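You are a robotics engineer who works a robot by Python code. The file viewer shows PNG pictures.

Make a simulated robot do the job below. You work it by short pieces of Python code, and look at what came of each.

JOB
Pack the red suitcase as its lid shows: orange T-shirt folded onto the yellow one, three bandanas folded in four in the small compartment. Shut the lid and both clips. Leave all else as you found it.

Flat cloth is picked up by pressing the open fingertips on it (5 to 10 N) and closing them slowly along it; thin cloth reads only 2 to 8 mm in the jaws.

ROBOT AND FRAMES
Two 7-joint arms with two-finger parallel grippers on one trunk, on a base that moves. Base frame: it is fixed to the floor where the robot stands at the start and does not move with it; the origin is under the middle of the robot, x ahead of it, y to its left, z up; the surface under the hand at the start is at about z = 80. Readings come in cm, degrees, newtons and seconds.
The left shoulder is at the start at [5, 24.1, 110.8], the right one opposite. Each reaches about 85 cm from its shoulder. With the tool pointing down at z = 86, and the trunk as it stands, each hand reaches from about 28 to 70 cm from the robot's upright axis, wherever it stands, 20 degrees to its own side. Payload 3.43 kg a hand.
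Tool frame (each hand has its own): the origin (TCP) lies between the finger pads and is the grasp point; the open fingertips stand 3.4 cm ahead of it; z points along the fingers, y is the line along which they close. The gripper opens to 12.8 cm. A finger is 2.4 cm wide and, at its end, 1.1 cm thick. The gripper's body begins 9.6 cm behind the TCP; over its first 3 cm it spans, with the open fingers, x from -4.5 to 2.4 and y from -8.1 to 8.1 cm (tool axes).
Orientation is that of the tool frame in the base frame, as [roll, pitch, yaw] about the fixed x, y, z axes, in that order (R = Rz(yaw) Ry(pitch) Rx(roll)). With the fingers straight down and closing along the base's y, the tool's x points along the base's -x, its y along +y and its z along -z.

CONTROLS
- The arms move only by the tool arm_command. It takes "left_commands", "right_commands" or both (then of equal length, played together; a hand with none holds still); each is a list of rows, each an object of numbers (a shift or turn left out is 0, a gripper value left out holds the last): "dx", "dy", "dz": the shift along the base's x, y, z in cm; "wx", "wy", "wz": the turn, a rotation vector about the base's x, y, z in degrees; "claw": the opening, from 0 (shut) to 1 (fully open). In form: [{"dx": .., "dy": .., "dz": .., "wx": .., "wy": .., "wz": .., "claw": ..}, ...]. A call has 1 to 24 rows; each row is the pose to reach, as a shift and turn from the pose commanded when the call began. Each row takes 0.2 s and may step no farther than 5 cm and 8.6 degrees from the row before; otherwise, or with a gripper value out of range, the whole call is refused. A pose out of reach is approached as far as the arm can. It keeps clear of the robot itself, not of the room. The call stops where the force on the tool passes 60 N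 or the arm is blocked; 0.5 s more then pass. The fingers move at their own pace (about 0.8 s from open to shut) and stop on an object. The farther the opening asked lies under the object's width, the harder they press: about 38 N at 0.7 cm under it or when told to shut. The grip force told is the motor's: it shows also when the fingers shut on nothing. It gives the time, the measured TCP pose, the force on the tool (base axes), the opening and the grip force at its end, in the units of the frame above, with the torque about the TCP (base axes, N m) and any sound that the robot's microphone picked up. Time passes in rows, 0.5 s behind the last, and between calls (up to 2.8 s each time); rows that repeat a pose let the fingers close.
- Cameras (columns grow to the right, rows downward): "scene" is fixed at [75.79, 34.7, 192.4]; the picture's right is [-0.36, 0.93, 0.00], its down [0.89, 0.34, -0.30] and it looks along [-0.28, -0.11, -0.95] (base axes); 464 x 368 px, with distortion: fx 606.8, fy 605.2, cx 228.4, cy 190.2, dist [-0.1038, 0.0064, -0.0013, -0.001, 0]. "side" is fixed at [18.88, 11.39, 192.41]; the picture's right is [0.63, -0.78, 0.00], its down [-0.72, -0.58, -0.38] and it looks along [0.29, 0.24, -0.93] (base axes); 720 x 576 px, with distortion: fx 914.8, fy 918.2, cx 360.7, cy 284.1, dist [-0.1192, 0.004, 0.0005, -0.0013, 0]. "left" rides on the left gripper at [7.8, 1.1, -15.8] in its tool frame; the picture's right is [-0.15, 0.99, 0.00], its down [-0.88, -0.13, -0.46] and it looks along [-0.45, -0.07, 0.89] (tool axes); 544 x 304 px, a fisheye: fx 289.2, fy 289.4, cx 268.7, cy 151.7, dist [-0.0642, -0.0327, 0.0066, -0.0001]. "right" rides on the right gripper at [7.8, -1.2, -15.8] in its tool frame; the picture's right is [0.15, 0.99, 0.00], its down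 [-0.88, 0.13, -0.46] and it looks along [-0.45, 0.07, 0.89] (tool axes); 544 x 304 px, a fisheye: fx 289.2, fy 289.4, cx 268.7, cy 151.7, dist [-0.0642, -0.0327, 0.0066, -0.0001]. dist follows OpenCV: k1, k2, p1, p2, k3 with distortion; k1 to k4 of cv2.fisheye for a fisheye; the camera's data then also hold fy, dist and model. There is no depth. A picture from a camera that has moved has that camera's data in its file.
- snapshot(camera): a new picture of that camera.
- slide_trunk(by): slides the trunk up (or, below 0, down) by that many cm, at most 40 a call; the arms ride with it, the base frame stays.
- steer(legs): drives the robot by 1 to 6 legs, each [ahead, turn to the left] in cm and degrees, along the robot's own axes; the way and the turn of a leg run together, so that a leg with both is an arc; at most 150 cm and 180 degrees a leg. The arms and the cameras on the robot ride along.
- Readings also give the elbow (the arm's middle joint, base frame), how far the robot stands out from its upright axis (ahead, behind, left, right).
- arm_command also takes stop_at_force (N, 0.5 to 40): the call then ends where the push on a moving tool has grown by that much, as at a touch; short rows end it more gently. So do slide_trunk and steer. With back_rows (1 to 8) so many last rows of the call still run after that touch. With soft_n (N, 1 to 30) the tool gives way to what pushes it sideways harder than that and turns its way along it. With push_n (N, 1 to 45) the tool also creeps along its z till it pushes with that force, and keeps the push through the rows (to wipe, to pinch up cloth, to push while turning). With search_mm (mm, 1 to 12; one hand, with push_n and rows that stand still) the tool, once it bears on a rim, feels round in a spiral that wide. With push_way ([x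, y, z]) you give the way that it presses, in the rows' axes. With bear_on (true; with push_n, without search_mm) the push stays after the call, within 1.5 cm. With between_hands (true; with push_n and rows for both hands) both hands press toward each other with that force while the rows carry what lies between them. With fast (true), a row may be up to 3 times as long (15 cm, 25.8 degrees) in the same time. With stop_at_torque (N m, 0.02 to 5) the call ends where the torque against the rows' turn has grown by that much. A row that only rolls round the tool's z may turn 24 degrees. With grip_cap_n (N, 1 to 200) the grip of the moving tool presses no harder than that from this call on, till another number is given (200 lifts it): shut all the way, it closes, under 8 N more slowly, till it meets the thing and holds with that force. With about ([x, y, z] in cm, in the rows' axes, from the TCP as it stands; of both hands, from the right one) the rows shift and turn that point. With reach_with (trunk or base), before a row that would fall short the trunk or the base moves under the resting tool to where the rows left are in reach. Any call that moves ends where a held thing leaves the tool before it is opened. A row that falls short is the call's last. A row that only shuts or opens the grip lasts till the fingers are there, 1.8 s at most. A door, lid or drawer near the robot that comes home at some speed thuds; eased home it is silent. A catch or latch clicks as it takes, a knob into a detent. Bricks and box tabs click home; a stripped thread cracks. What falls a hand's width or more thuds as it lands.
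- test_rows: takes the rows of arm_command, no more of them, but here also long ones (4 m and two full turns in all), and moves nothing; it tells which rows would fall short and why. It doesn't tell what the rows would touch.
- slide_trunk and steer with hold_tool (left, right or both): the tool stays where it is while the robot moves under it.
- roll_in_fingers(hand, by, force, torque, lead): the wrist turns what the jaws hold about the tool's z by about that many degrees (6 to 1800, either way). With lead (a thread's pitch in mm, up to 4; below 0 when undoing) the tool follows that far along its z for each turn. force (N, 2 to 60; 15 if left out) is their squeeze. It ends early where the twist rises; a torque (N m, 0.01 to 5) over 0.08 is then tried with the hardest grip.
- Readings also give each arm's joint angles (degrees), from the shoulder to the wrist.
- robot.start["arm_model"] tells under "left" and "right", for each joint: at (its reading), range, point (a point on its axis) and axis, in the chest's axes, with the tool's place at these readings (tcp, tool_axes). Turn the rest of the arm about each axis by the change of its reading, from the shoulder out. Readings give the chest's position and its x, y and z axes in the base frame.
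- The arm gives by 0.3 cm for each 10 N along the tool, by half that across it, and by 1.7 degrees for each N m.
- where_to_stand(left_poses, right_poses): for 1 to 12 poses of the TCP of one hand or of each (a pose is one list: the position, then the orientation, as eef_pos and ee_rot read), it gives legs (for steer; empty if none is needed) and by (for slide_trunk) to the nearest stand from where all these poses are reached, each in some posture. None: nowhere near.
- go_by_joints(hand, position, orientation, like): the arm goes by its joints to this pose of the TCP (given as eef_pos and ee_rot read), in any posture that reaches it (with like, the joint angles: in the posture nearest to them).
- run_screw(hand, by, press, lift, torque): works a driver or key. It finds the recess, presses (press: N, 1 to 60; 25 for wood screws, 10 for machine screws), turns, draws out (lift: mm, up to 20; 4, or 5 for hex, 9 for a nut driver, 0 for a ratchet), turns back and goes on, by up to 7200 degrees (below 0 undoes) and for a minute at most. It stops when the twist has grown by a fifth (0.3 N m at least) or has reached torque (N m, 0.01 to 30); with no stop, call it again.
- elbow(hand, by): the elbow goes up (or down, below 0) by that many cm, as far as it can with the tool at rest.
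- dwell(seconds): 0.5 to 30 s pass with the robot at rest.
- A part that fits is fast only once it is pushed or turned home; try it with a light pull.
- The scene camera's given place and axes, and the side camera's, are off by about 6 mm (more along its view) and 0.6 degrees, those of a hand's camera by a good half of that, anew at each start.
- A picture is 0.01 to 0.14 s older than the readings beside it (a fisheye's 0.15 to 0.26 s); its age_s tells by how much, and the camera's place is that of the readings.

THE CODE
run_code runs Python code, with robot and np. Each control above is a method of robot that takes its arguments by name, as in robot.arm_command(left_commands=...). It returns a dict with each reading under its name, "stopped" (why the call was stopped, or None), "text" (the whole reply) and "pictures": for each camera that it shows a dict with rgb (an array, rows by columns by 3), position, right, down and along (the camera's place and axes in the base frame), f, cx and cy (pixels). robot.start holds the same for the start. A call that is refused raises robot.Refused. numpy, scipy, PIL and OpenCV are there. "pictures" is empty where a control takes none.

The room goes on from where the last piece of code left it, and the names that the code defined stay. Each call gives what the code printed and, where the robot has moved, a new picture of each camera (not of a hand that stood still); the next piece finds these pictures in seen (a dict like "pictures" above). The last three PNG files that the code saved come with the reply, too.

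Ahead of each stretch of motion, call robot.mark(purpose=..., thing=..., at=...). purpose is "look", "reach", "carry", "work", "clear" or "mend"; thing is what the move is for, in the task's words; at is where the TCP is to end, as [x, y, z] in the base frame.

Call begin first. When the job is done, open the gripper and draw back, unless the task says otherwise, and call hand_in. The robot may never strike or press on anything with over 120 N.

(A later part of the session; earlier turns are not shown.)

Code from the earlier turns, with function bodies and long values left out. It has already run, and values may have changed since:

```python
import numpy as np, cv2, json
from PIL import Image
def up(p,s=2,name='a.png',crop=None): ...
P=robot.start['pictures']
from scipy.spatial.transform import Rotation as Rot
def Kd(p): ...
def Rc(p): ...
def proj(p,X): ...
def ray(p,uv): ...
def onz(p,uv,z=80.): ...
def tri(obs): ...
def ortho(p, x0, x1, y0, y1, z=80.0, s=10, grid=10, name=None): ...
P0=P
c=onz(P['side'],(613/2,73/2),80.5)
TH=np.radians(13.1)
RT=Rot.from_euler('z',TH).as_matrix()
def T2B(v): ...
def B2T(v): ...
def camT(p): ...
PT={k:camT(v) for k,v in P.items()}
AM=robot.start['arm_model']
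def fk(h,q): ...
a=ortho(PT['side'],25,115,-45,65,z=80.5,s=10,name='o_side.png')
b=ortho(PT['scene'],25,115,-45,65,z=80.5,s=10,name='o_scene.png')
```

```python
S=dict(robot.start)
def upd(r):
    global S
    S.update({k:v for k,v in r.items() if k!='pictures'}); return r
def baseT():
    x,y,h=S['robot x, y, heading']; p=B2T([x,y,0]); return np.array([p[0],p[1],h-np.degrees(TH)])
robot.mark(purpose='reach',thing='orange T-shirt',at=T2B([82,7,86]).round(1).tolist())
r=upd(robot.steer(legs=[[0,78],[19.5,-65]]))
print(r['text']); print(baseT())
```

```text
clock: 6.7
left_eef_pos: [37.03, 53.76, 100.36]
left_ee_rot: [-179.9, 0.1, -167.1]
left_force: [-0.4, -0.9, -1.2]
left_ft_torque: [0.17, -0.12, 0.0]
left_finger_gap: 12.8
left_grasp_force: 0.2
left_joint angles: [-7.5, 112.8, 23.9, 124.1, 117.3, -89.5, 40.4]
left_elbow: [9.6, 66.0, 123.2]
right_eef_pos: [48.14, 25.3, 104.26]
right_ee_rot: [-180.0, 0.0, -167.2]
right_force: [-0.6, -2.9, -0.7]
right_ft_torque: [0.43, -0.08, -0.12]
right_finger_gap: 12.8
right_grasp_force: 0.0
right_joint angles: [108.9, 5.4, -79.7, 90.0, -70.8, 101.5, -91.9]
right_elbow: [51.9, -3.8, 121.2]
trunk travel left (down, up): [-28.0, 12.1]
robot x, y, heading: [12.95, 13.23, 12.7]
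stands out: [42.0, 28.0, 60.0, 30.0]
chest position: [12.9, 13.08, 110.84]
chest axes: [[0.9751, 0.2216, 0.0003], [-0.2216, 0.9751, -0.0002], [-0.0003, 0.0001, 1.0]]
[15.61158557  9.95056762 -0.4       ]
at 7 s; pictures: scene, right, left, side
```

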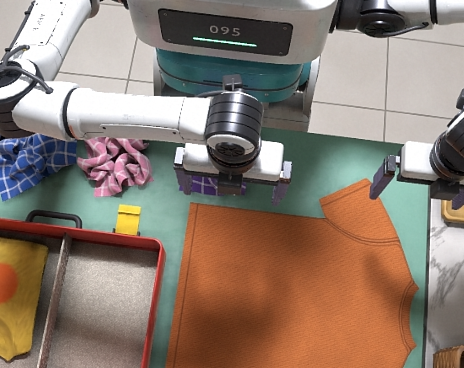

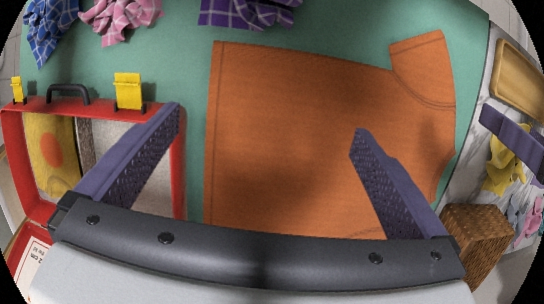

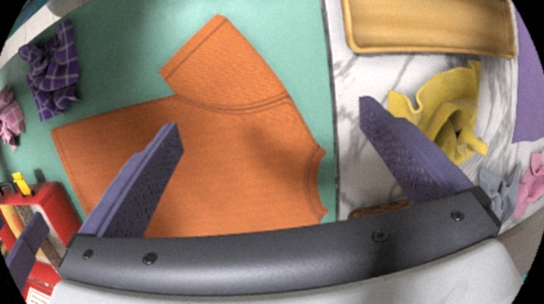

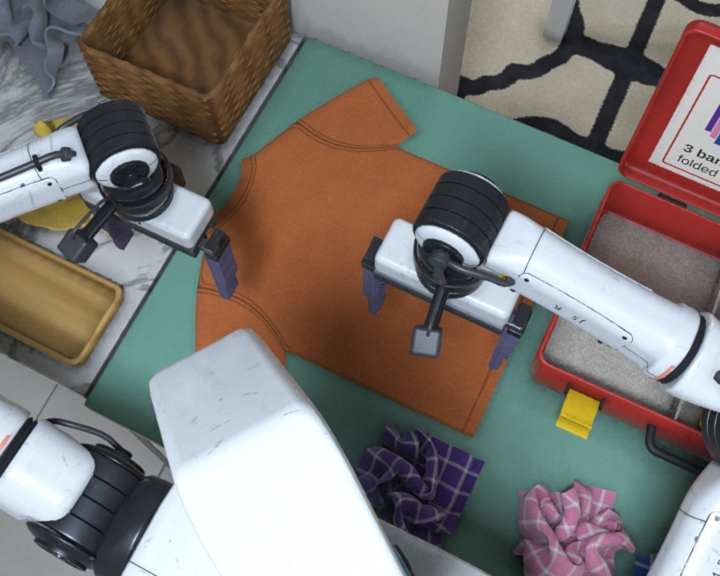

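```python
from scipy.spatial.transform import Slerp
R0=np.diag([-1.,1,-1]); TIP=3.4
def Rz(a): return Rot.from_euler('z',a,degrees=True).as_matrix()
def ori(yaw=0,tilt=0,az=None):
    if az is None: az=yaw
    ax=np.array([np.sin(np.radians(az)),-np.cos(np.radians(az)),0])
    return Rot.from_rotvec(ax*np.radians(tilt)).as_matrix()@Rz(yaw)@R0
def cur(h):
    R=RT.T@Rot.from_euler('xyz',S[h+'_ee_rot'],degrees=True).as_matrix()
    p=B2T(S[h+'_eef_pos']); return p+TIP*R[:,2],R      # fingertip, orientation in table frame
def mkrows(h,poses,claws=None):
    t0,Rr=cur(h); p0=t0-TIP*Rr[:,2]; rows=[]
    for i,(t,R) in enumerate(poses):
        d=T2B(np.array(t)-TIP*R[:,2]-p0); w=T2B(Rot.from_matrix(R@Rr.T).as_rotvec(degrees=True))
        row=dict(zip(['dx','dy','dz','wx','wy','wz'],[round(float(v),3) for v in (*d,*w)]))
        if claws is not None and claws[i] is not None: row['claw']=float(np.clip(claws[i],0,1))
        rows.append(row)
    return rows
from scipy.interpolate import PchipInterpolator, CubicSpline
from scipy.spatial.transform import RotationSpline
def dense(h,way,start=None):
    st=start if start is not None else cur(h)
    W=[st]+[(np.array(t,float),R) for t,R in way]
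    s=[0]
    for a,b in zip(W[:-1],W[1:]):
        s.append(s[-1]+max(np.linalg.norm(b[0]-a[0])/4.5,np.degrees(Rot.from_matrix(b[1]@a[1].T).magnitude())/8.,1e-3))
    s=np.array(s); pc=PchipInterpolator(s,np.array([w[0] for w in W])); sl=Slerp(s,Rot.from_matrix([w[1] for w in W]))
    return (lambda u:(pc(u*s[-1]),sl(min(u*s[-1],s[-1])).as_matrix())),st
def ease(n,k=.5):
    u=np.arange(1,n+1)/n; return (1-k)*u+k*(u*u*(3-2*u))
def stepok(st,poses,vmax=4.8,wmax=8.3):
    L=[st]+poses
    for a,b in zip(L[:-1],L[1:]):
        if np.linalg.norm((b[0]-TIP*b[1][:,2])-(a[0]-TIP*a[1][:,2]))>vmax or np.degrees(Rot.from_matrix(b[1]@a[1].T).magnitude())>wmax: return False
    return True
def plan(ways,vmax=4.5,wmax=8.2,nmin=2,k=.35,starts={}):
    F={h:dense(h,w,starts.get(h)) for h,w in ways.items()}
    for n in range(nmin,200):
        out={h:[f(u) for u in ease(n,k)] for h,(f,st) in F.items()}
        if all(stepok(F[h][1],out[h],vmax,wmax) for h in out): return out
def brief(r=None):
    if r is not None: print('stopped:',r['stopped'],'| t',r.get('clock'))
    for h in('left','right'):
        t,R=cur(h); z=R[:,2]
        print(h,'tip',t.round(2),'tilt %.0f az %.0f'%(np.degrees(np.arccos(np.clip(-z[2],-1,1))),np.degrees(np.arctan2(z[1],z[0]))),'y',R[:,1].round(2),'F',B2T(S[h+'_force']).round(1),'gap',S[h+'_finger_gap'],'grip',S[h+'_grasp_force'],'q',S[h+'_joint angles'])
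    if r is not None:
        ex=[l for l in r['text'].split('\n') if not any(l.startswith(k) for k in('clock','left_','right_','trunk travel','robot x','stands out','chest'))]
        if ex: print(' | '.join(ex))
def run(out,claw={},test=False,quiet=False,**kw):
    n=len(next(iter(out.values()))); r=None
    nch=int(np.ceil(n/24)); idx=np.linspace(0,n,nch+1).astype(int)
    if test:
        sel=np.unique(np.linspace(0,n-1,min(n,24)).round().astype(int))
        r=robot.test_rows(**{h+'_commands':mkrows(h,[out[h][i] for i in sel]) for h in out}); print(n,'rows:',r['text']); return r
    for a,b in zip(idx[:-1],idx[1:]):
        args={}
        for h in out:
            c=claw.get(h); c=None if c is None else (list(c[a:b]) if hasattr(c,'__len__') else [c]*(b-a))
            args[h+'_commands']=mkrows(h,out[h][a:b],c)
        r=upd(robot.arm_command(**args,**kw))
        if r['stopped']: break
    if not quiet: brief(r)
    return r
def snap(c): 
    r=robot.snapshot(camera=c); return camT(r['pictures'][c])
def handcam(h,t,R):
    p=P0[h]; R0b=Rot.from_euler('xyz',robot.start[h+'_ee_rot'],degrees=True).as_matrix(); p0=np.array(robot.start[h+'_eef_pos'])
    q=dict(p); q['position']=t-TIP*R[:,2]+R@R0b.T@(p['position']-p0)
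    for k in('right','down','along'): q[k]=R@R0b.T@p[k]
    return q
brief()
lid=np.array([[88,0,89],[88,-40,89],[96,0,115],[96,-40,115]])
for t,o in [([70,-5,103],ori(-22,60)),([72,-6,104],ori(-25,65)),([74,-6,102],ori(-22,68))]:
    c=handcam('right',np.array(t,float),o); print(c['position'].round(0),proj(c,lid).round(0).tolist())
out=plan({'right':[([72,-6,104],ori(-25,65))]}); run(out,test=True)
up(np.rot90(seen['right']['rgb'],2).copy(),3,'a.png')
```

```text
left tip [48.26 43.96 96.96] tilt 0 az -45 y [ 0.  1. -0.] F [-0.6 -0.8 -1.2] gap 12.8 grip 0.2 q [-7.5, 112.8, 23.9, 124.1, 117.3, -89.5, 40.4]
right tip [ 52.62  13.73 100.86] tilt 0 az -90 y [ 0.01  1.   -0.  ] F [-1.2 -2.7 -0.7] gap 12.8 grip 0.0 q [108.9, 5.4, -79.7, 90.0, -70.8, 101.5, -91.9]
[ 51.   2. 106.] [[355.0, 55.0], [138.0, 62.0], [339.0, 234.0], [142.0, 193.0]]
[ 53.   2. 105.] [[371.0, 32.0], [145.0, 42.0], [353.0, 220.0], [152.0, 175.0]]
[ 54.   1. 102.] [[367.0, 35.0], [128.0, 39.0], [342.0, 227.0], [137.0, 176.0]]
10 rows: every row is in reach
at 7 s; pictures: scene, side, a.png
```

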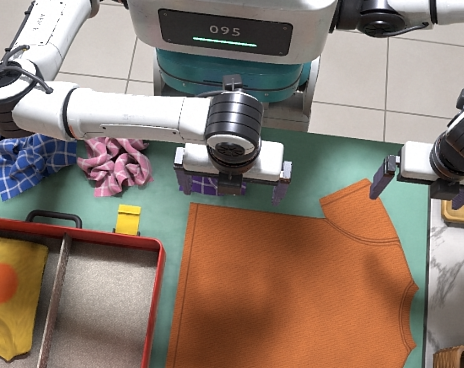

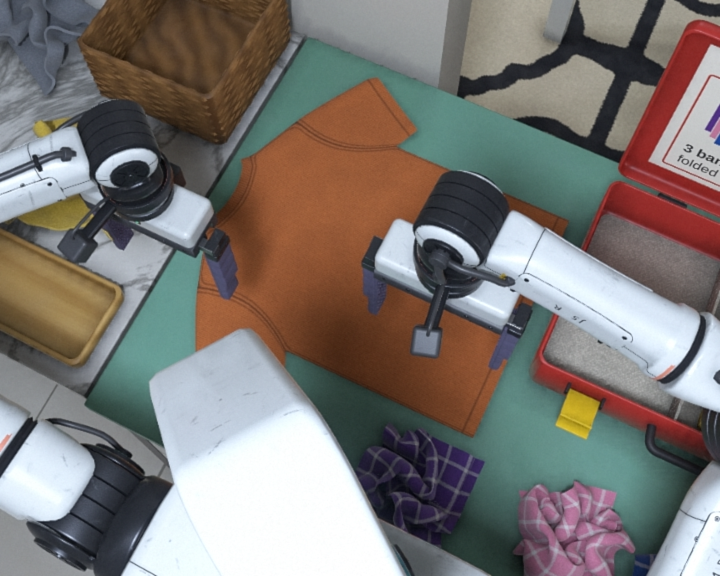

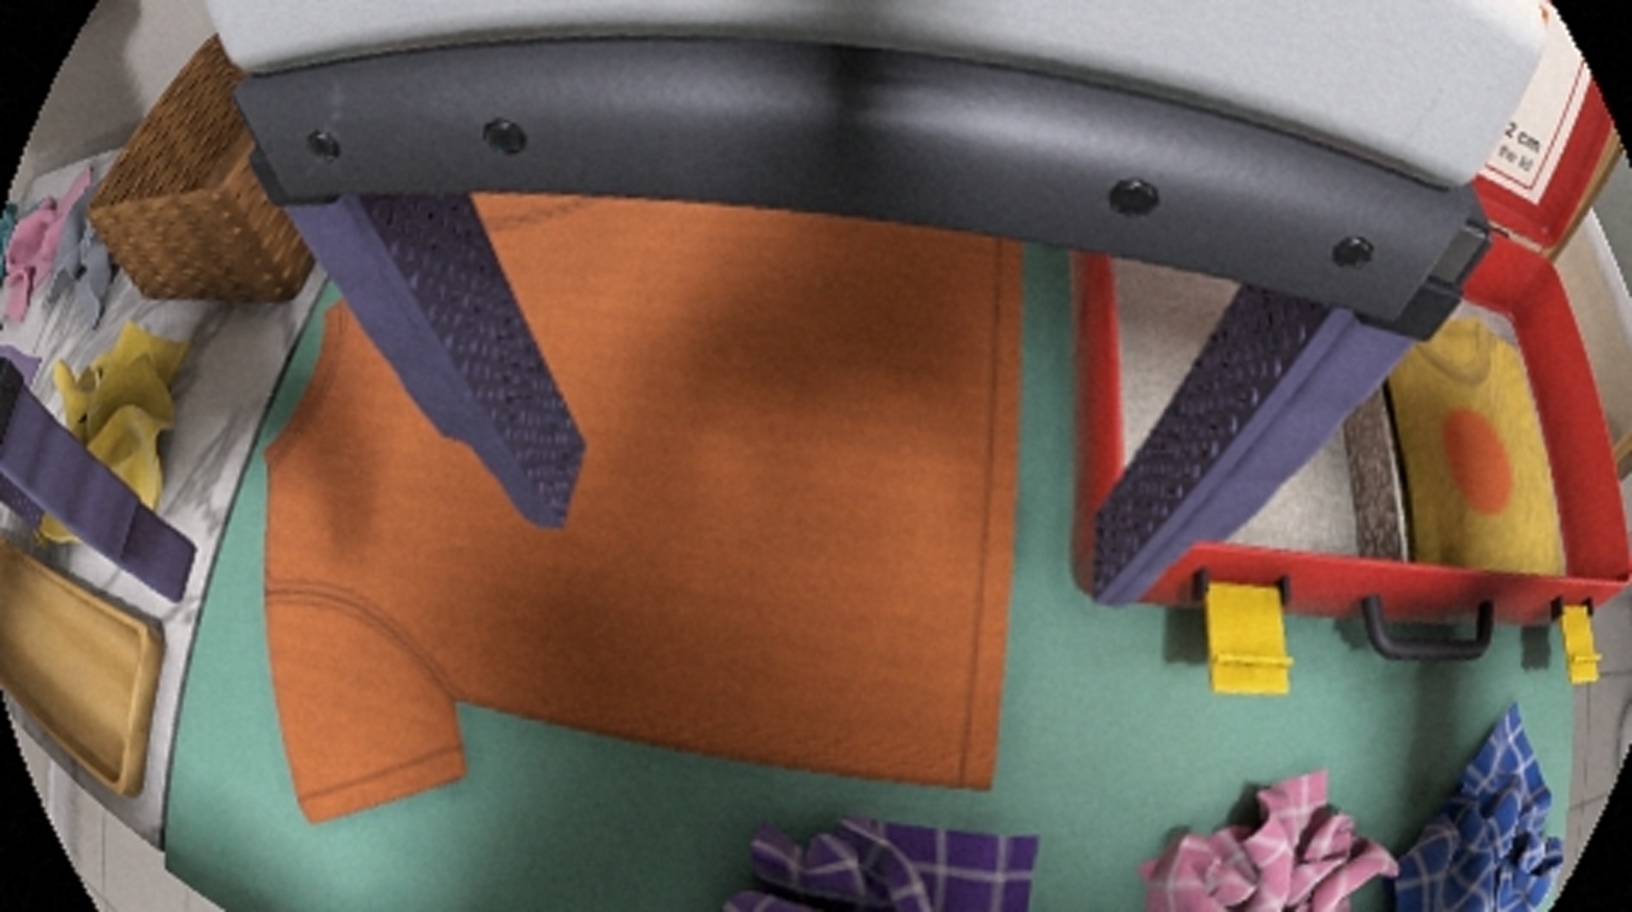

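```python
robot.mark(purpose='look',thing="the suitcase lid's packing picture",at=T2B([69,-4.5,105]).round(1).tolist())
out=plan({'right':[([72,-6,104],ori(-27,68))]}); r=run(out)
pr=snap('right'); LID1=pr
up(np.rot90(pr['rgb'],2).copy(),3,'a.png'); up(np.rot90(pr['rgb'],2).copy(),6,'b.png',(150,90,410,304))
```

```text
stopped: None | t 9.3
left tip [48.31 43.93 96.96] tilt 0 az -45 y [ 0.  1. -0.] F [-1.  -1.  -1.5] gap 12.8 grip 0.0 q [-7.5, 112.8, 23.9, 124.1, 117.3, -89.5, 40.4]
right tip [ 72.06  -6.05 103.99] tilt 68 az -27 y [ 0.45  0.89 -0.  ] F [-2.3 -0.5  0.8] gap 12.8 grip 0.0 q [120.5, 18.2, -113.8, 116.7, -127.7, 101.6, -58.7]
right joints allow a turn about the tool's z of: [240.0, -130.0]
at 9 s; pictures: scene, right, side, a.png, b.png
```

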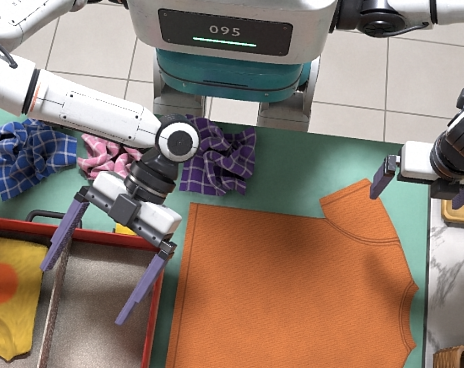

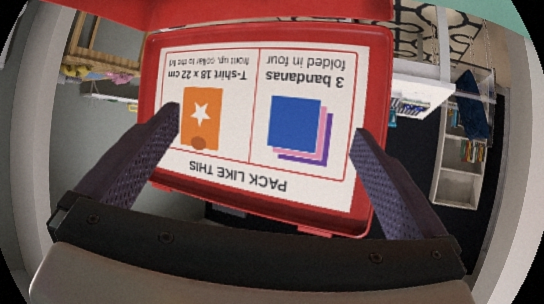

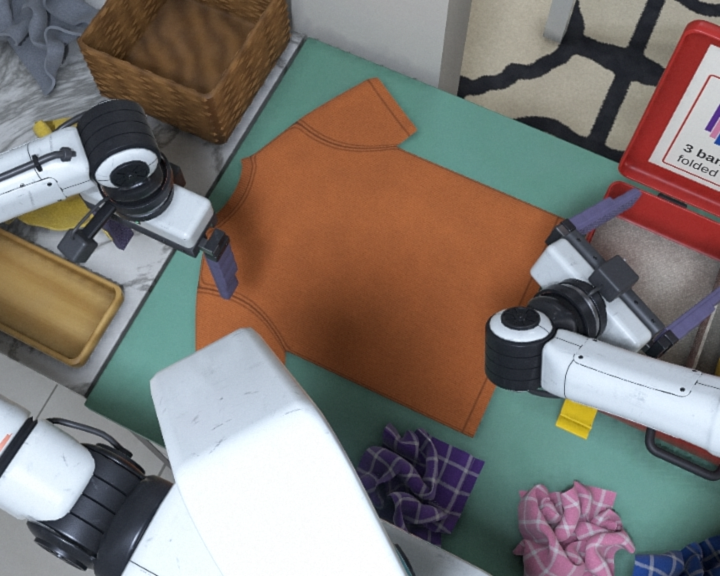

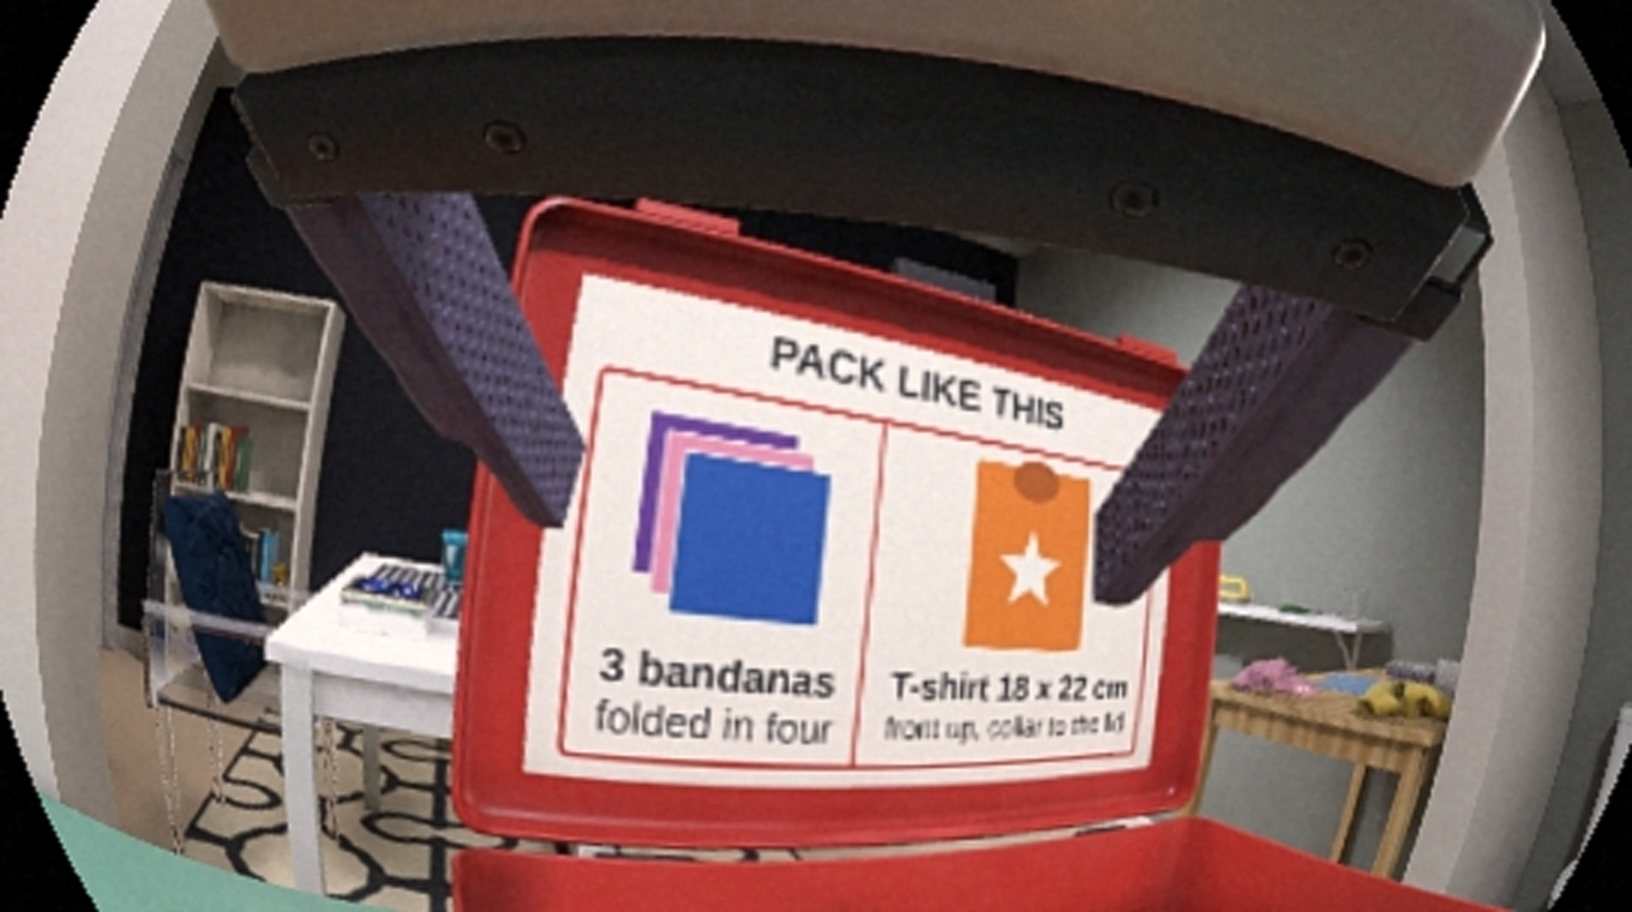

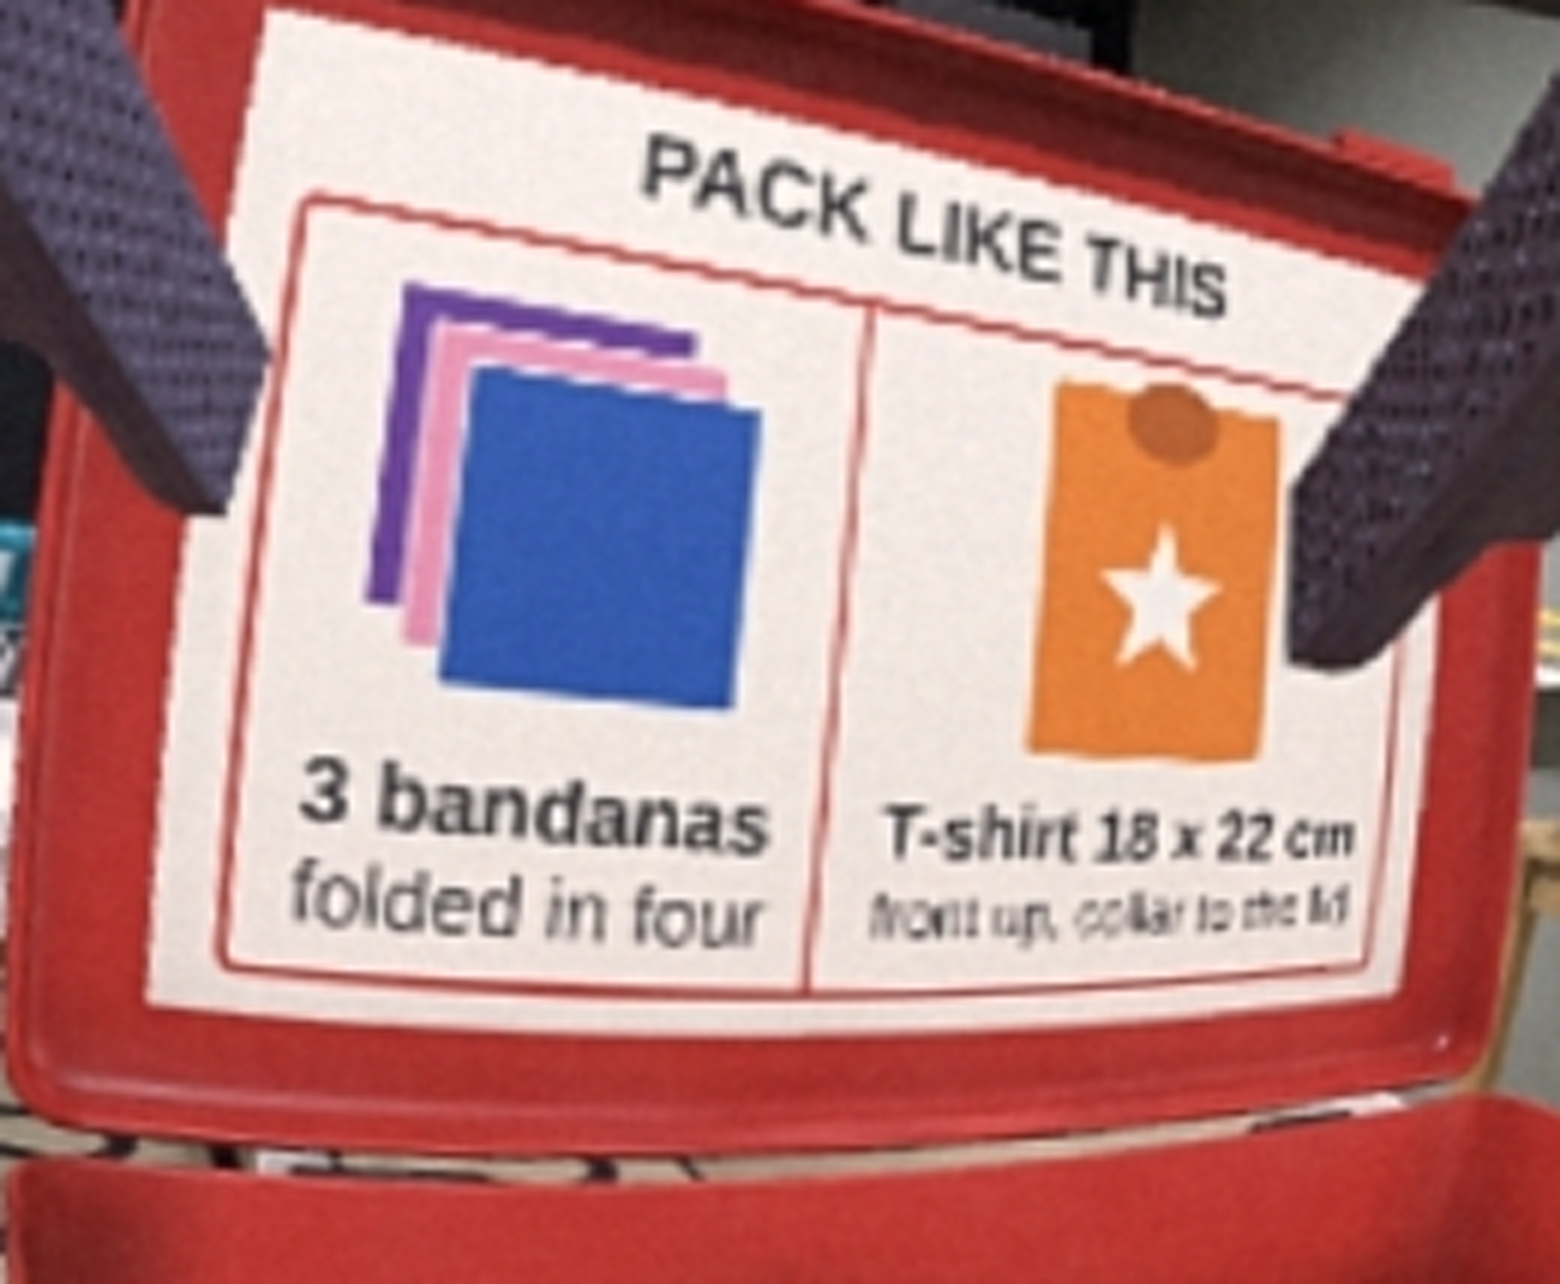

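```python
# basket height, lid geometry
b=onz(PT['side'],(447/2,287/2),80.3); print('basket foot',b)
for z in (90,92,94,96): print(z,onz(PT['side'],(417/2,193/2),z).round(1))
for lt,rt in [(14,8),(18,12),(22,16),(26,20)]:
    out=plan({'left':[([90.2,38,80.5],ori(0,lt))],'right':[([80,6,95],ori(0,30)),([82.3,7.2,80.5],ori(0,rt))]}); print(lt,rt,end=' '); run(out,test=True)
```

```text
basket foot [72.81383267 53.64024962 80.3       ]
90 [73.8 55.  90. ]
92 [72.7 54.  92. ]
94 [71.7 53.1 94. ]
96 [70.7 52.1 96. ]
14 8 12 rows: left hand would fall short: row 9, 10, 11, 12 (row 9: joint 1, 2 at its end (1 is at the shoulder); short by 3.6 cm and 1.0 degrees; no clear posture reaches the last pose from here; it does with the base 10.0 cm ahead and 0.0 to the left; it does with the tool turned by [25.0, -16.0, 5.0] degrees about the base axes; with reach_with the robot looks for a place from which the rows are in reach)
right hand would fall short: row 12 (row 12: the arm is stretched; short by 1.3 cm and 2.0 degrees; no clear posture reaches the last pose from here; it does with the base 10.0 cm ahead and 0.0 to the left; it does with the tool turned by [13.0, -8.0, 2.0] degrees about the base axes; with reach_with the robot looks for a place from which the rows are in reach)
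18 12 12 rows: left hand would fall short: row 9, 10, 11, 12 (row 9: joint 1, 2 at its end (1 is at the shoulder); short by 2.2 cm and 1.0 degrees; the last pose is in reach with the trunk moved by -5.0 cm; with reach_with the robot looks for a place from which the rows are in reach)
22 16 12 rows: left hand would fall short: row 9, 10, 11, 12 (row 9: joint 1, 2 at its end (1 is at the shoulder); short by 1.0 cm and 0.0 degrees; another posture of the arm reaches the last pose; with reach_with the robot looks for a place from which the rows are in reach)
26 20 12 rows: left hand would fall short: row 10, 11, 12 (row 10: joint 1, 2 at its end (1 is at the shoulder); short by 3.4 cm and 2.0 degrees; another posture of the arm reaches the last pose; with reach_with the robot looks for a place from which the rows are in reach)
at 9 s; pictures: scene, side
```

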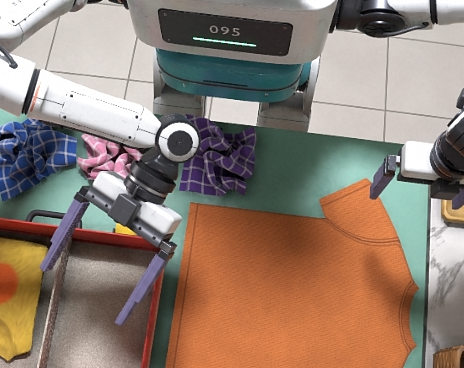

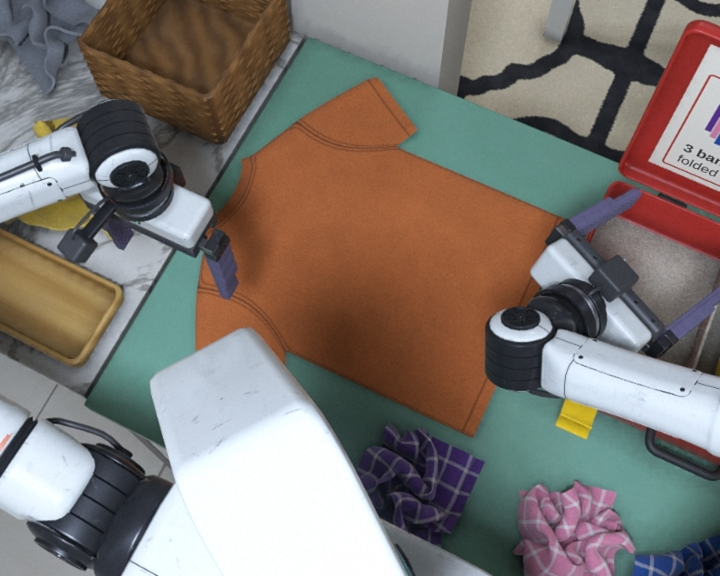

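```python
from scipy.optimize import least_squares
def chestT():
    return B2T(S['chest position']), RT.T@np.array(S['chest axes']).T
def fkT(h,q,ch=None):
    c,Rch=ch if ch is not None else chestT(); p,R,pts,ax=fk(h,q)
    R=Rch@R; return c+Rch@p+TIP*R[:,2],R,c+pts@Rch.T
RNG=np.array(AM['left']['range'])
def ik(h,t,R,q0,ch=None,w=0.002,marg=2):
    def f(q):
        tt,RR,pts=fkT(h,q,ch)
        return np.r_[tt-t,Rot.from_matrix(RR@R.T).as_rotvec()*25,w*(q-q0)]
    q0=np.array(q0,float)
    s=least_squares(f,np.clip(q0,RNG[:,0]+marg+.1,RNG[:,1]-marg-.1),bounds=(RNG[:,0]+marg,RNG[:,1]-marg))
    return s.x,np.linalg.norm(s.fun[:6])
rng=np.random.default_rng(0)
def allik(h,t,R,n=30,ch=None):
    sols=[]
    for i in range(n):
        q,e=ik(h,np.array(t,float),R,rng.uniform(RNG[:,0],RNG[:,1]),ch)
        if e<0.1 and not any(np.abs(q-s).max()<15 for s in sols): sols.append(q)
    sols.sort(key=lambda q:q[0])
    for q in sols: print(q.round(0),'elbow',fkT(h,q,ch)[2][3].round(0))
    return sols
for t,o in [([90.2,38,80.5],ori(0,24)),([70,38,100],ori(0,25)),([60,38,82],ori(0,45)),([42,38,80.5],ori(0,0))]:
    print(t); allik('left',t,o)
```

```text
[90.2, 38, 80.5]
[ 66.   7.  -6.  38.   9. -80.  -1.] elbow [ 50.  37. 100.]
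[ 70.  16. -38.  38.  38. -75.   9.] elbow [ 50.  41. 102.]
[  70.   17.  -42.   38. -139.   75. -170.] elbow [ 50.  42. 102.]
[ 77. -13.  66.  38. 123.  70. 157.] elbow [ 51.  29. 105.]
[  78.   22.  -69.   38. -116.   68. -164.] elbow [ 50.  44. 105.]
[  84.   23.  -88.   38. -100.   62. -162.] elbow [ 50.  44. 108.]
[ 89. -14. 104.  38. -90. -58. -27.] elbow [ 51.  28. 110.]
[ 93. -12. 119.  38.  76.  54. 154.] elbow [ 51.  29. 112.]
[  94.   21. -121.   38.  -71.   52. -163.] elbow [ 50.  43. 112.]
[  98.   18. -137.   38.  126.  -48.   13.] elbow [ 51.  42. 114.]
[100.  -7. 145.  38.  48.  46. 159.] elbow [ 51.  31. 115.]
[ 100.   -7.  145.   38. -132.  -46.  -21.] elbow [ 51.  31. 115.]
[70, 38, 100]
[ -24.  145.   23.  105.  -60.   48. -142.] elbow [ 33.  51. 134.]
[  71.   45.  -38.  105.   64. -113.   41.] elbow [ 43.  55. 105.]
[109.  57. -89. 105.  86. -87.  48.] elbow [ 38.  59. 117.]
[ 121.   56. -105.  105.   91.  -80.   48.] elbow [ 37.  59. 120.]
[ 131.   54. -117.  105.  -85.   74. -132.] elbow [ 36.  58. 123.]
[ 146.   47. -138.  105.  105.  -62.   45.] elbow [ 35.  56. 128.]
[ 150.   43. -145.  105.  -70.   57. -136.] elbow [ 34.  54. 130.]
[60, 38, 82]
[42, 38, 80.5]
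at 9 s; pictures: none, as the robot has not moved
```

```python
q0=np.array(S['left_joint angles'])
for t,o,g in [([80,37.5,96],ori(0,24),[90,35,-80,85,85,-85,35]),([84,37.5,92],ori(0,24),[90,30,-80,70,85,-80,30])]:
    q1,e=ik('left',np.array(t,float),o,g); print(q1.round(0),e)
    for u in np.linspace(0,1,9):
        tt,RR,pts=fkT('left',q0+(q1-q0)*u); print(tt.round(0),RR[:,2].round(2),pts[3].round(0))
for tl in (20,25,30,35,40):
    q,e=ik('left',np.array([60.5,38,81.5]),ori(0,tl),[110,70,-90,130,90,-90,60]); print(tl,q.round(0),round(e,2))
for tl in (30,40,45):
    q,e=ik('right',np.array([68.5,7,81.5]),ori(0,tl),[110,30,-90,110,-90,90,-60]); print(tl,q.round(0),round(e,2))
```

```text
[ 95.  43. -80.  80.  77. -85.  36.] 5.416683852604383e-05
[48. 44. 97.] [ 0. -0. -1.] [ 24.  62. 123.]
[51. 47. 97.] [ 0.11 -0.1  -0.99] [ 22.  64. 119.]
[54. 50. 95.] [ 0.19 -0.2  -0.96] [ 22.  65. 114.]
[58. 50. 93.] [ 0.24 -0.27 -0.93] [ 24.  65. 110.]
[62. 48. 91.] [ 0.26 -0.32 -0.91] [ 27.  64. 107.]
[67. 45. 90.] [ 0.27 -0.32 -0.91] [ 32.  62. 105.]
[71. 42. 90.] [ 0.28 -0.27 -0.92] [ 37.  60. 106.]
[76. 39. 92.] [ 0.32 -0.17 -0.93] [ 41.  57. 109.]
[80. 37. 96.] [ 0.41 -0.   -0.91] [ 45.  54. 113.]
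[ 92.  38. -83.  68.  76. -78.  31.] 0.00013153768845449685
[48. 44. 97.] [ 0. -0. -1.] [ 24.  62. 123.]
[52. 48. 96.] [ 0.12 -0.13 -0.99] [ 22.  64. 119.]
[56. 50. 94.] [ 0.2  -0.23 -0.95] [ 22.  65. 113.]
[60. 51. 92.] [ 0.25 -0.31 -0.92] [ 24.  65. 109.]
[64. 49. 89.] [ 0.27 -0.36 -0.89] [ 28.  64. 105.]
[69. 45. 87.] [ 0.27 -0.36 -0.89] [ 33.  62. 104.]
[74. 42. 86.] [ 0.27 -0.31 -0.91] [ 38.  59. 105.]
[79. 39. 88.] [ 0.31 -0.18 -0.93] [ 43.  55. 108.]
[84. 37. 92.] [ 0.41 -0.   -0.91] [ 47.  51. 112.]
20 [  93.   69. -102.  126.   68.  -72.   62.] 0.0
25 [  92.   72. -103.  131.   60.  -70.   66.] 0.0
30 [  90.   74. -104.  135.   52.  -68.   70.] 0.0
35 [  87.   76. -105.  138.   42.  -66.   74.] 0.0
40 [  84.   78. -107.  140.   31.  -65.   79.] 0.0
30 [  98.   16. -109.  103. -118.   72.  -85.] 0.0
40 [  98.   15. -114.  110. -132.   74.  -72.] 0.0
45 [  97.   14. -117.  112. -139.   77.  -67.] 0.0
at 9 s; pictures: none, as the robot has not moved
```

```python
def gojoints(h,t,R,like):
    p=T2B(np.array(t,float)-TIP*R[:,2]); e=Rot.from_matrix(RT@R).as_euler('xyz',degrees=True)
    r=upd(robot.go_by_joints(hand=h,position=p.round(2).tolist(),orientation=e.round(2).tolist(),like=[float(round(v,1)) for v in like])); brief(r); return r
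def mark(purpose,thing,t): robot.mark(purpose=purpose,thing=thing,at=T2B(np.array(t,float)+[0,0,TIP]).round(1).tolist())
mark('reach','orange T-shirt (far sleeve and hem corner)',[90,38,80.5])
q1,e=ik('left',np.array([80,37.5,99.]),ori(0,24),[95,43,-80,80,77,-85,36])
r=gojoints('left',[80,37.5,99],ori(0,24),q1)
for lt,rt in [(18,12),(21,14),(24,16)]:
    out=plan({'left':[([90.2,38,80.5],ori(0,lt))],'right':[([80,6,95],ori(0,30)),([82.3,7.2,80.5],ori(0,rt))]}); print(lt,rt,end=' '); run(out,test=True)
```

```text
stopped: None | t 13.1
left tip [80.05 37.49 99.04] tilt 24 az -0 y [ 0.  1. -0.] F [-0.5 -1.  -2.3] gap 12.8 grip 0.1 q [96.4, 41.5, -75.9, 76.9, 76.9, -89.2, 34.1]
right tip [ 72.04  -6.03 104.04] tilt 68 az -27 y [ 0.45  0.89 -0.  ] F [-0.7  0.4 -0.7] gap 12.8 grip 0.1 q [120.7, 18.2, -113.7, 116.7, -127.5, 101.6, -58.8]
18 12 11 rows: left hand would fall short: row 11 (row 11: the arm is stretched; short by 0.3 cm and 0.0 degrees; the last pose is in reach with the trunk moved by -5.0 cm; with reach_with the robot looks for a place from which the rows are in reach)
21 14 11 rows: every row is in reach
24 16 11 rows: every row is in reach
at 13 s; pictures: scene, left, side
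```

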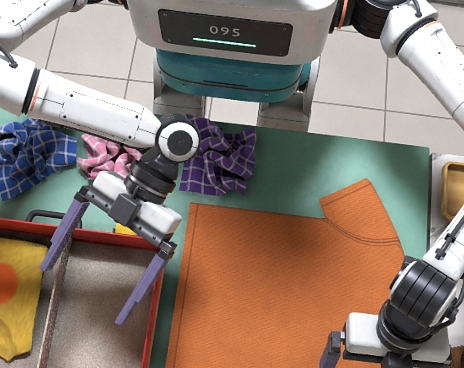

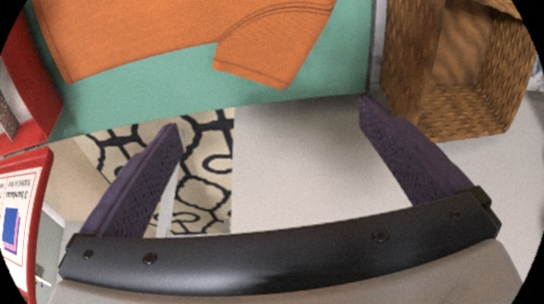

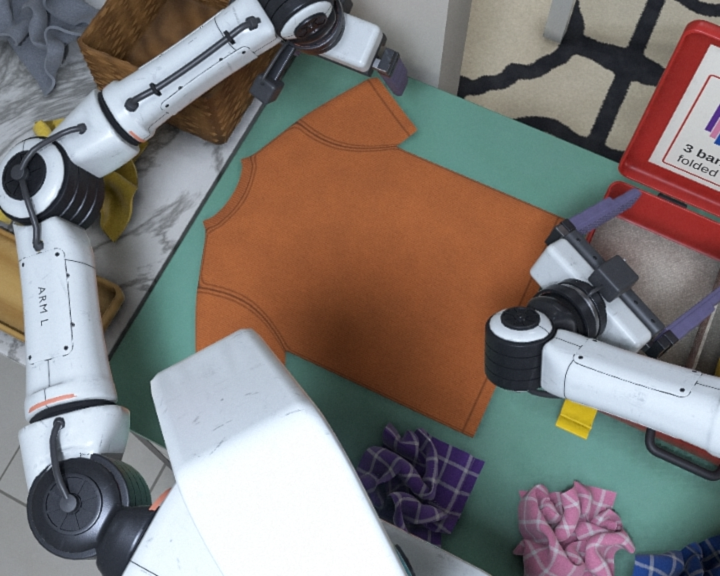

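```python
out=plan({'left':[([89.8,38,84],ori(0,21))],'right':[([79.5,6.5,96],ori(-3,30)),([82,7.4,84],ori(0,15))]})
r=run(out,claw={'left':3.0/12.8,'right':3.0/12.8})
pl=snap('left'); pr=snap('right')
def ortho2(p,c,rad=8,z=80.3,s=30,grid=2): return ortho(p,c[0]-rad,c[0]+rad,c[1]-rad,c[1]+rad,z=z,s=s,grid=grid)
Image.fromarray(np.hstack([ortho2(pl,(88,38),10),ortho2(pr,(80,8),10)])).save('a.png')
```

```text
stopped: None | t 15.6
left tip [89.74 37.99 83.97] tilt 21 az 1 y [-0.  1.  0.] F [-1.4 -1.1 -1.3] gap 2.95 grip 0.0 q [84.6, 20.6, -76.7, 34.3, 72.6, -71.7, 13.9]
right tip [81.96  7.36 83.88] tilt 15 az 0 y [-0.  1.  0.] F [ 0.7  1.2 -0.9] gap 2.96 grip 0.0 q [92.5, -2.8, -99.3, 39.6, -91.3, 74.9, -136.8]
left joints allow a turn about the tool's z of: [180.0, -160.0] | right joints allow a turn about the tool's z of: [310.0, -30.0]
at 16 s; pictures: scene, right, left, side, a.png
```

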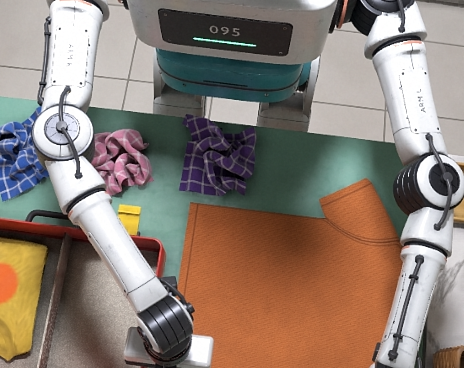

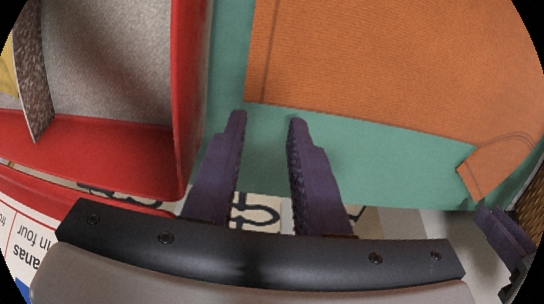

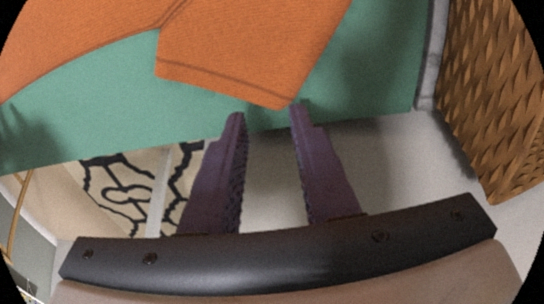

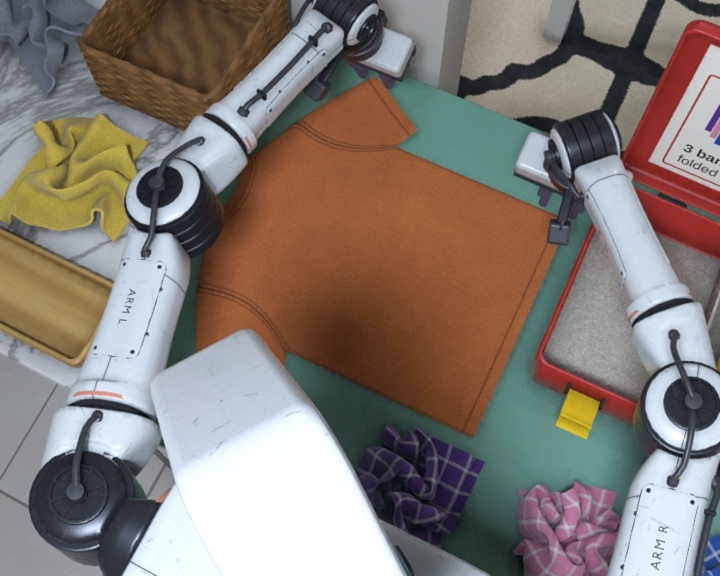

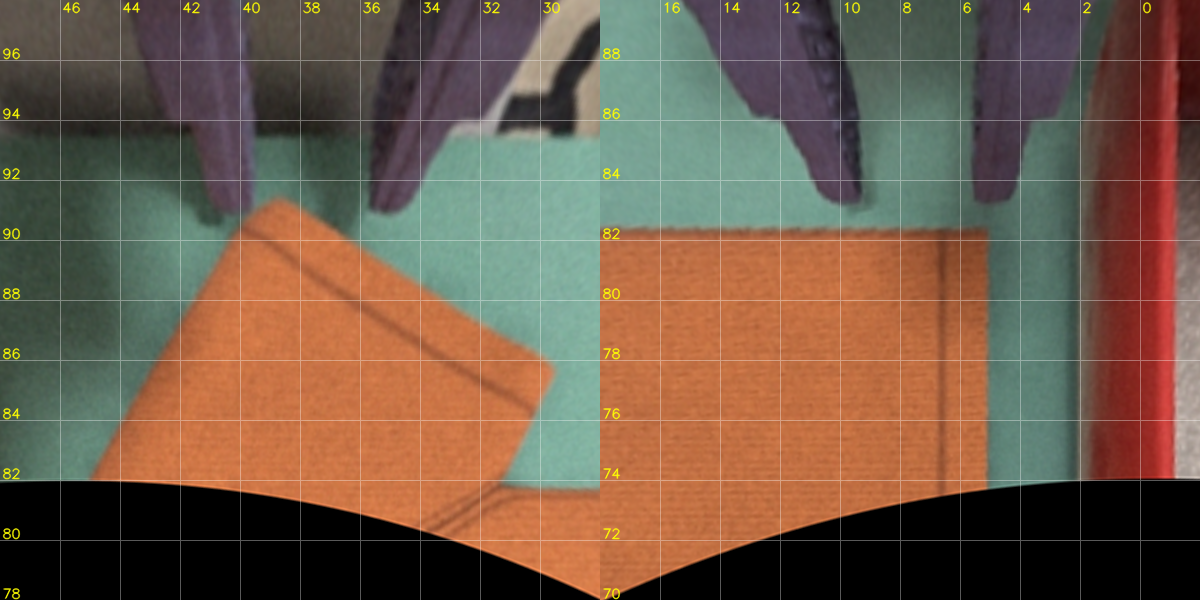

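```python
def still(hs,n,claws=None):
    return {h+'_commands':[({'dx':0.} if claws is None else {'dx':0.,'claw':float(claws[h][i])}) for i in range(n)] for h in hs}
out=plan({'left':[([90.1,38,81.5],ori(0,21))],'right':[([82.1,7.5,81.4],ori(0,15))]},vmax=1.2)
r=run(out,stop_at_force=8)
r=upd(robot.arm_command(**still(['left','right'],7),push_n=7,push_way=[0,0,-1])); brief(r)
```

```text
stopped: None | t 17.2
left tip [90.08 38.01 81.46] tilt 21 az 1 y [-0.  1.  0.] F [-0.4 -1.  -1.4] gap 2.95 grip 0.1 q [82.5, 18.7, -76.3, 30.3, 72.2, -68.9, 12.1]
right tip [82.16  7.55 81.46] tilt 15 az 0 y [-0.  1.  0.] F [ 0.3 -2.   0.9] gap 2.96 grip 0.0 q [90.1, -3.9, -100.1, 37.5, -92.1, 72.7, -137.3]
left joints allow a turn about the tool's z of: [180.0, -160.0] | right joints allow a turn about the tool's z of: [310.0, -30.0]
stopped: None | t 19.0
left tip [90.16 37.98 80.69] tilt 21 az 0 y [-0.  1. -0.] F [-3.7  0.1  6.4] gap 2.95 grip 0.0 q [81.7, 18.1, -75.8, 29.0, 72.0, -67.8, 11.4]
right tip [82.1   7.49 80.57] tilt 15 az -0 y [-0.  1. -0.] F [-0.9  0.1  3.1] gap 2.96 grip 0.0 q [89.1, -4.0, -100.4, 37.3, -92.5, 71.8, -137.2]
left joints allow a turn about the tool's z of: [180.0, -160.0] | right joints allow a turn about the tool's z of: [310.0, -30.0]
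at 19 s; pictures: scene, right, left, side
```

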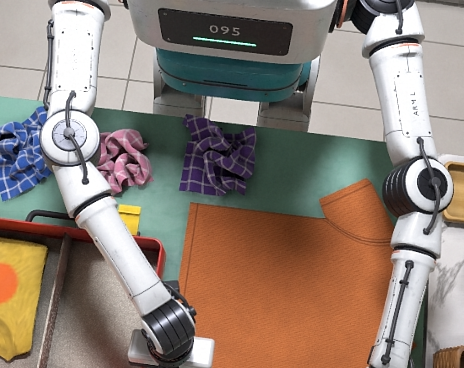

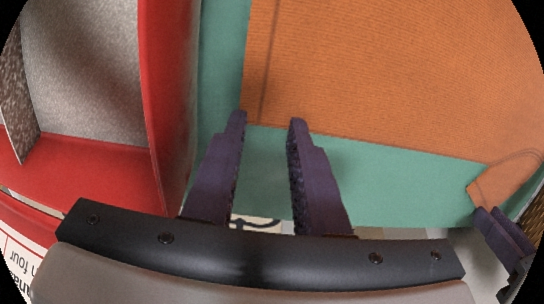

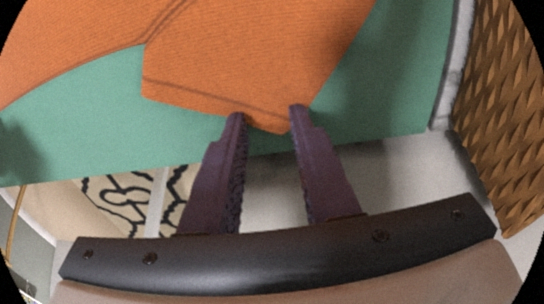

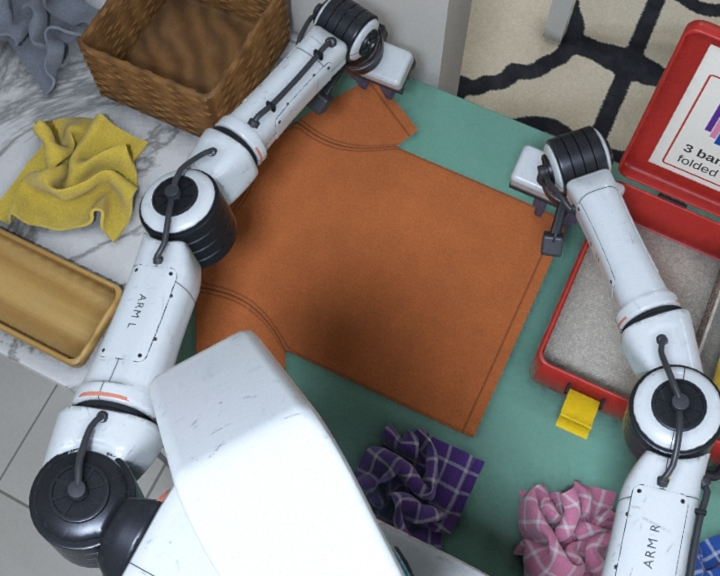

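```python
def closeseq(g0,step=0.5,pre=2,post=2):
    n=int(np.ceil(g0/step-1e-6)); return [g0/12.8]*pre+list(np.linspace(g0,0,n+1)[1:]/12.8)+[0.]*post
mark('work','orange T-shirt (pinch and fold far side)',[60,38,81.5])
c=closeseq(3.0)
r=upd(robot.arm_command(**still(['left','right'],len(c),{'left':c,'right':c}),push_n=7,push_way=[0,0,-1])); brief(r)
def hands(name='a.png',crop=(170,40,370,200),s=4):
    ims=[cv2.resize(np.rot90(snap(h)['rgb'][crop[1]:crop[3],crop[0]:crop[2]],2),None,fx=s,fy=s,interpolation=cv2.INTER_CUBIC) for h in('left','right')]
    Image.fromarray(np.hstack(ims)).save(name)
hands()
```

```text
stopped: None | t 22.8
left tip [90.2  37.86 80.69] tilt 21 az -1 y [ 0.  1. -0.] F [-0.7 -1.4  6.4] gap 0.28 grip 37.8 q [81.7, 17.7, -75.4, 28.0, 72.2, -67.6, 10.5]
right tip [82.12  7.52 80.54] tilt 15 az -0 y [ 0.01  1.   -0.  ] F [-1.4  0.3  8. ] gap 0.18 grip 38.0 q [89.0, -4.4, -100.4, 36.6, -92.5, 71.9, -137.1]
left joints allow a turn about the tool's z of: [180.0, -160.0] | right joints allow a turn about the tool's z of: [310.0, -30.0]
at 23 s; pictures: scene, right, left, side, a.png
```

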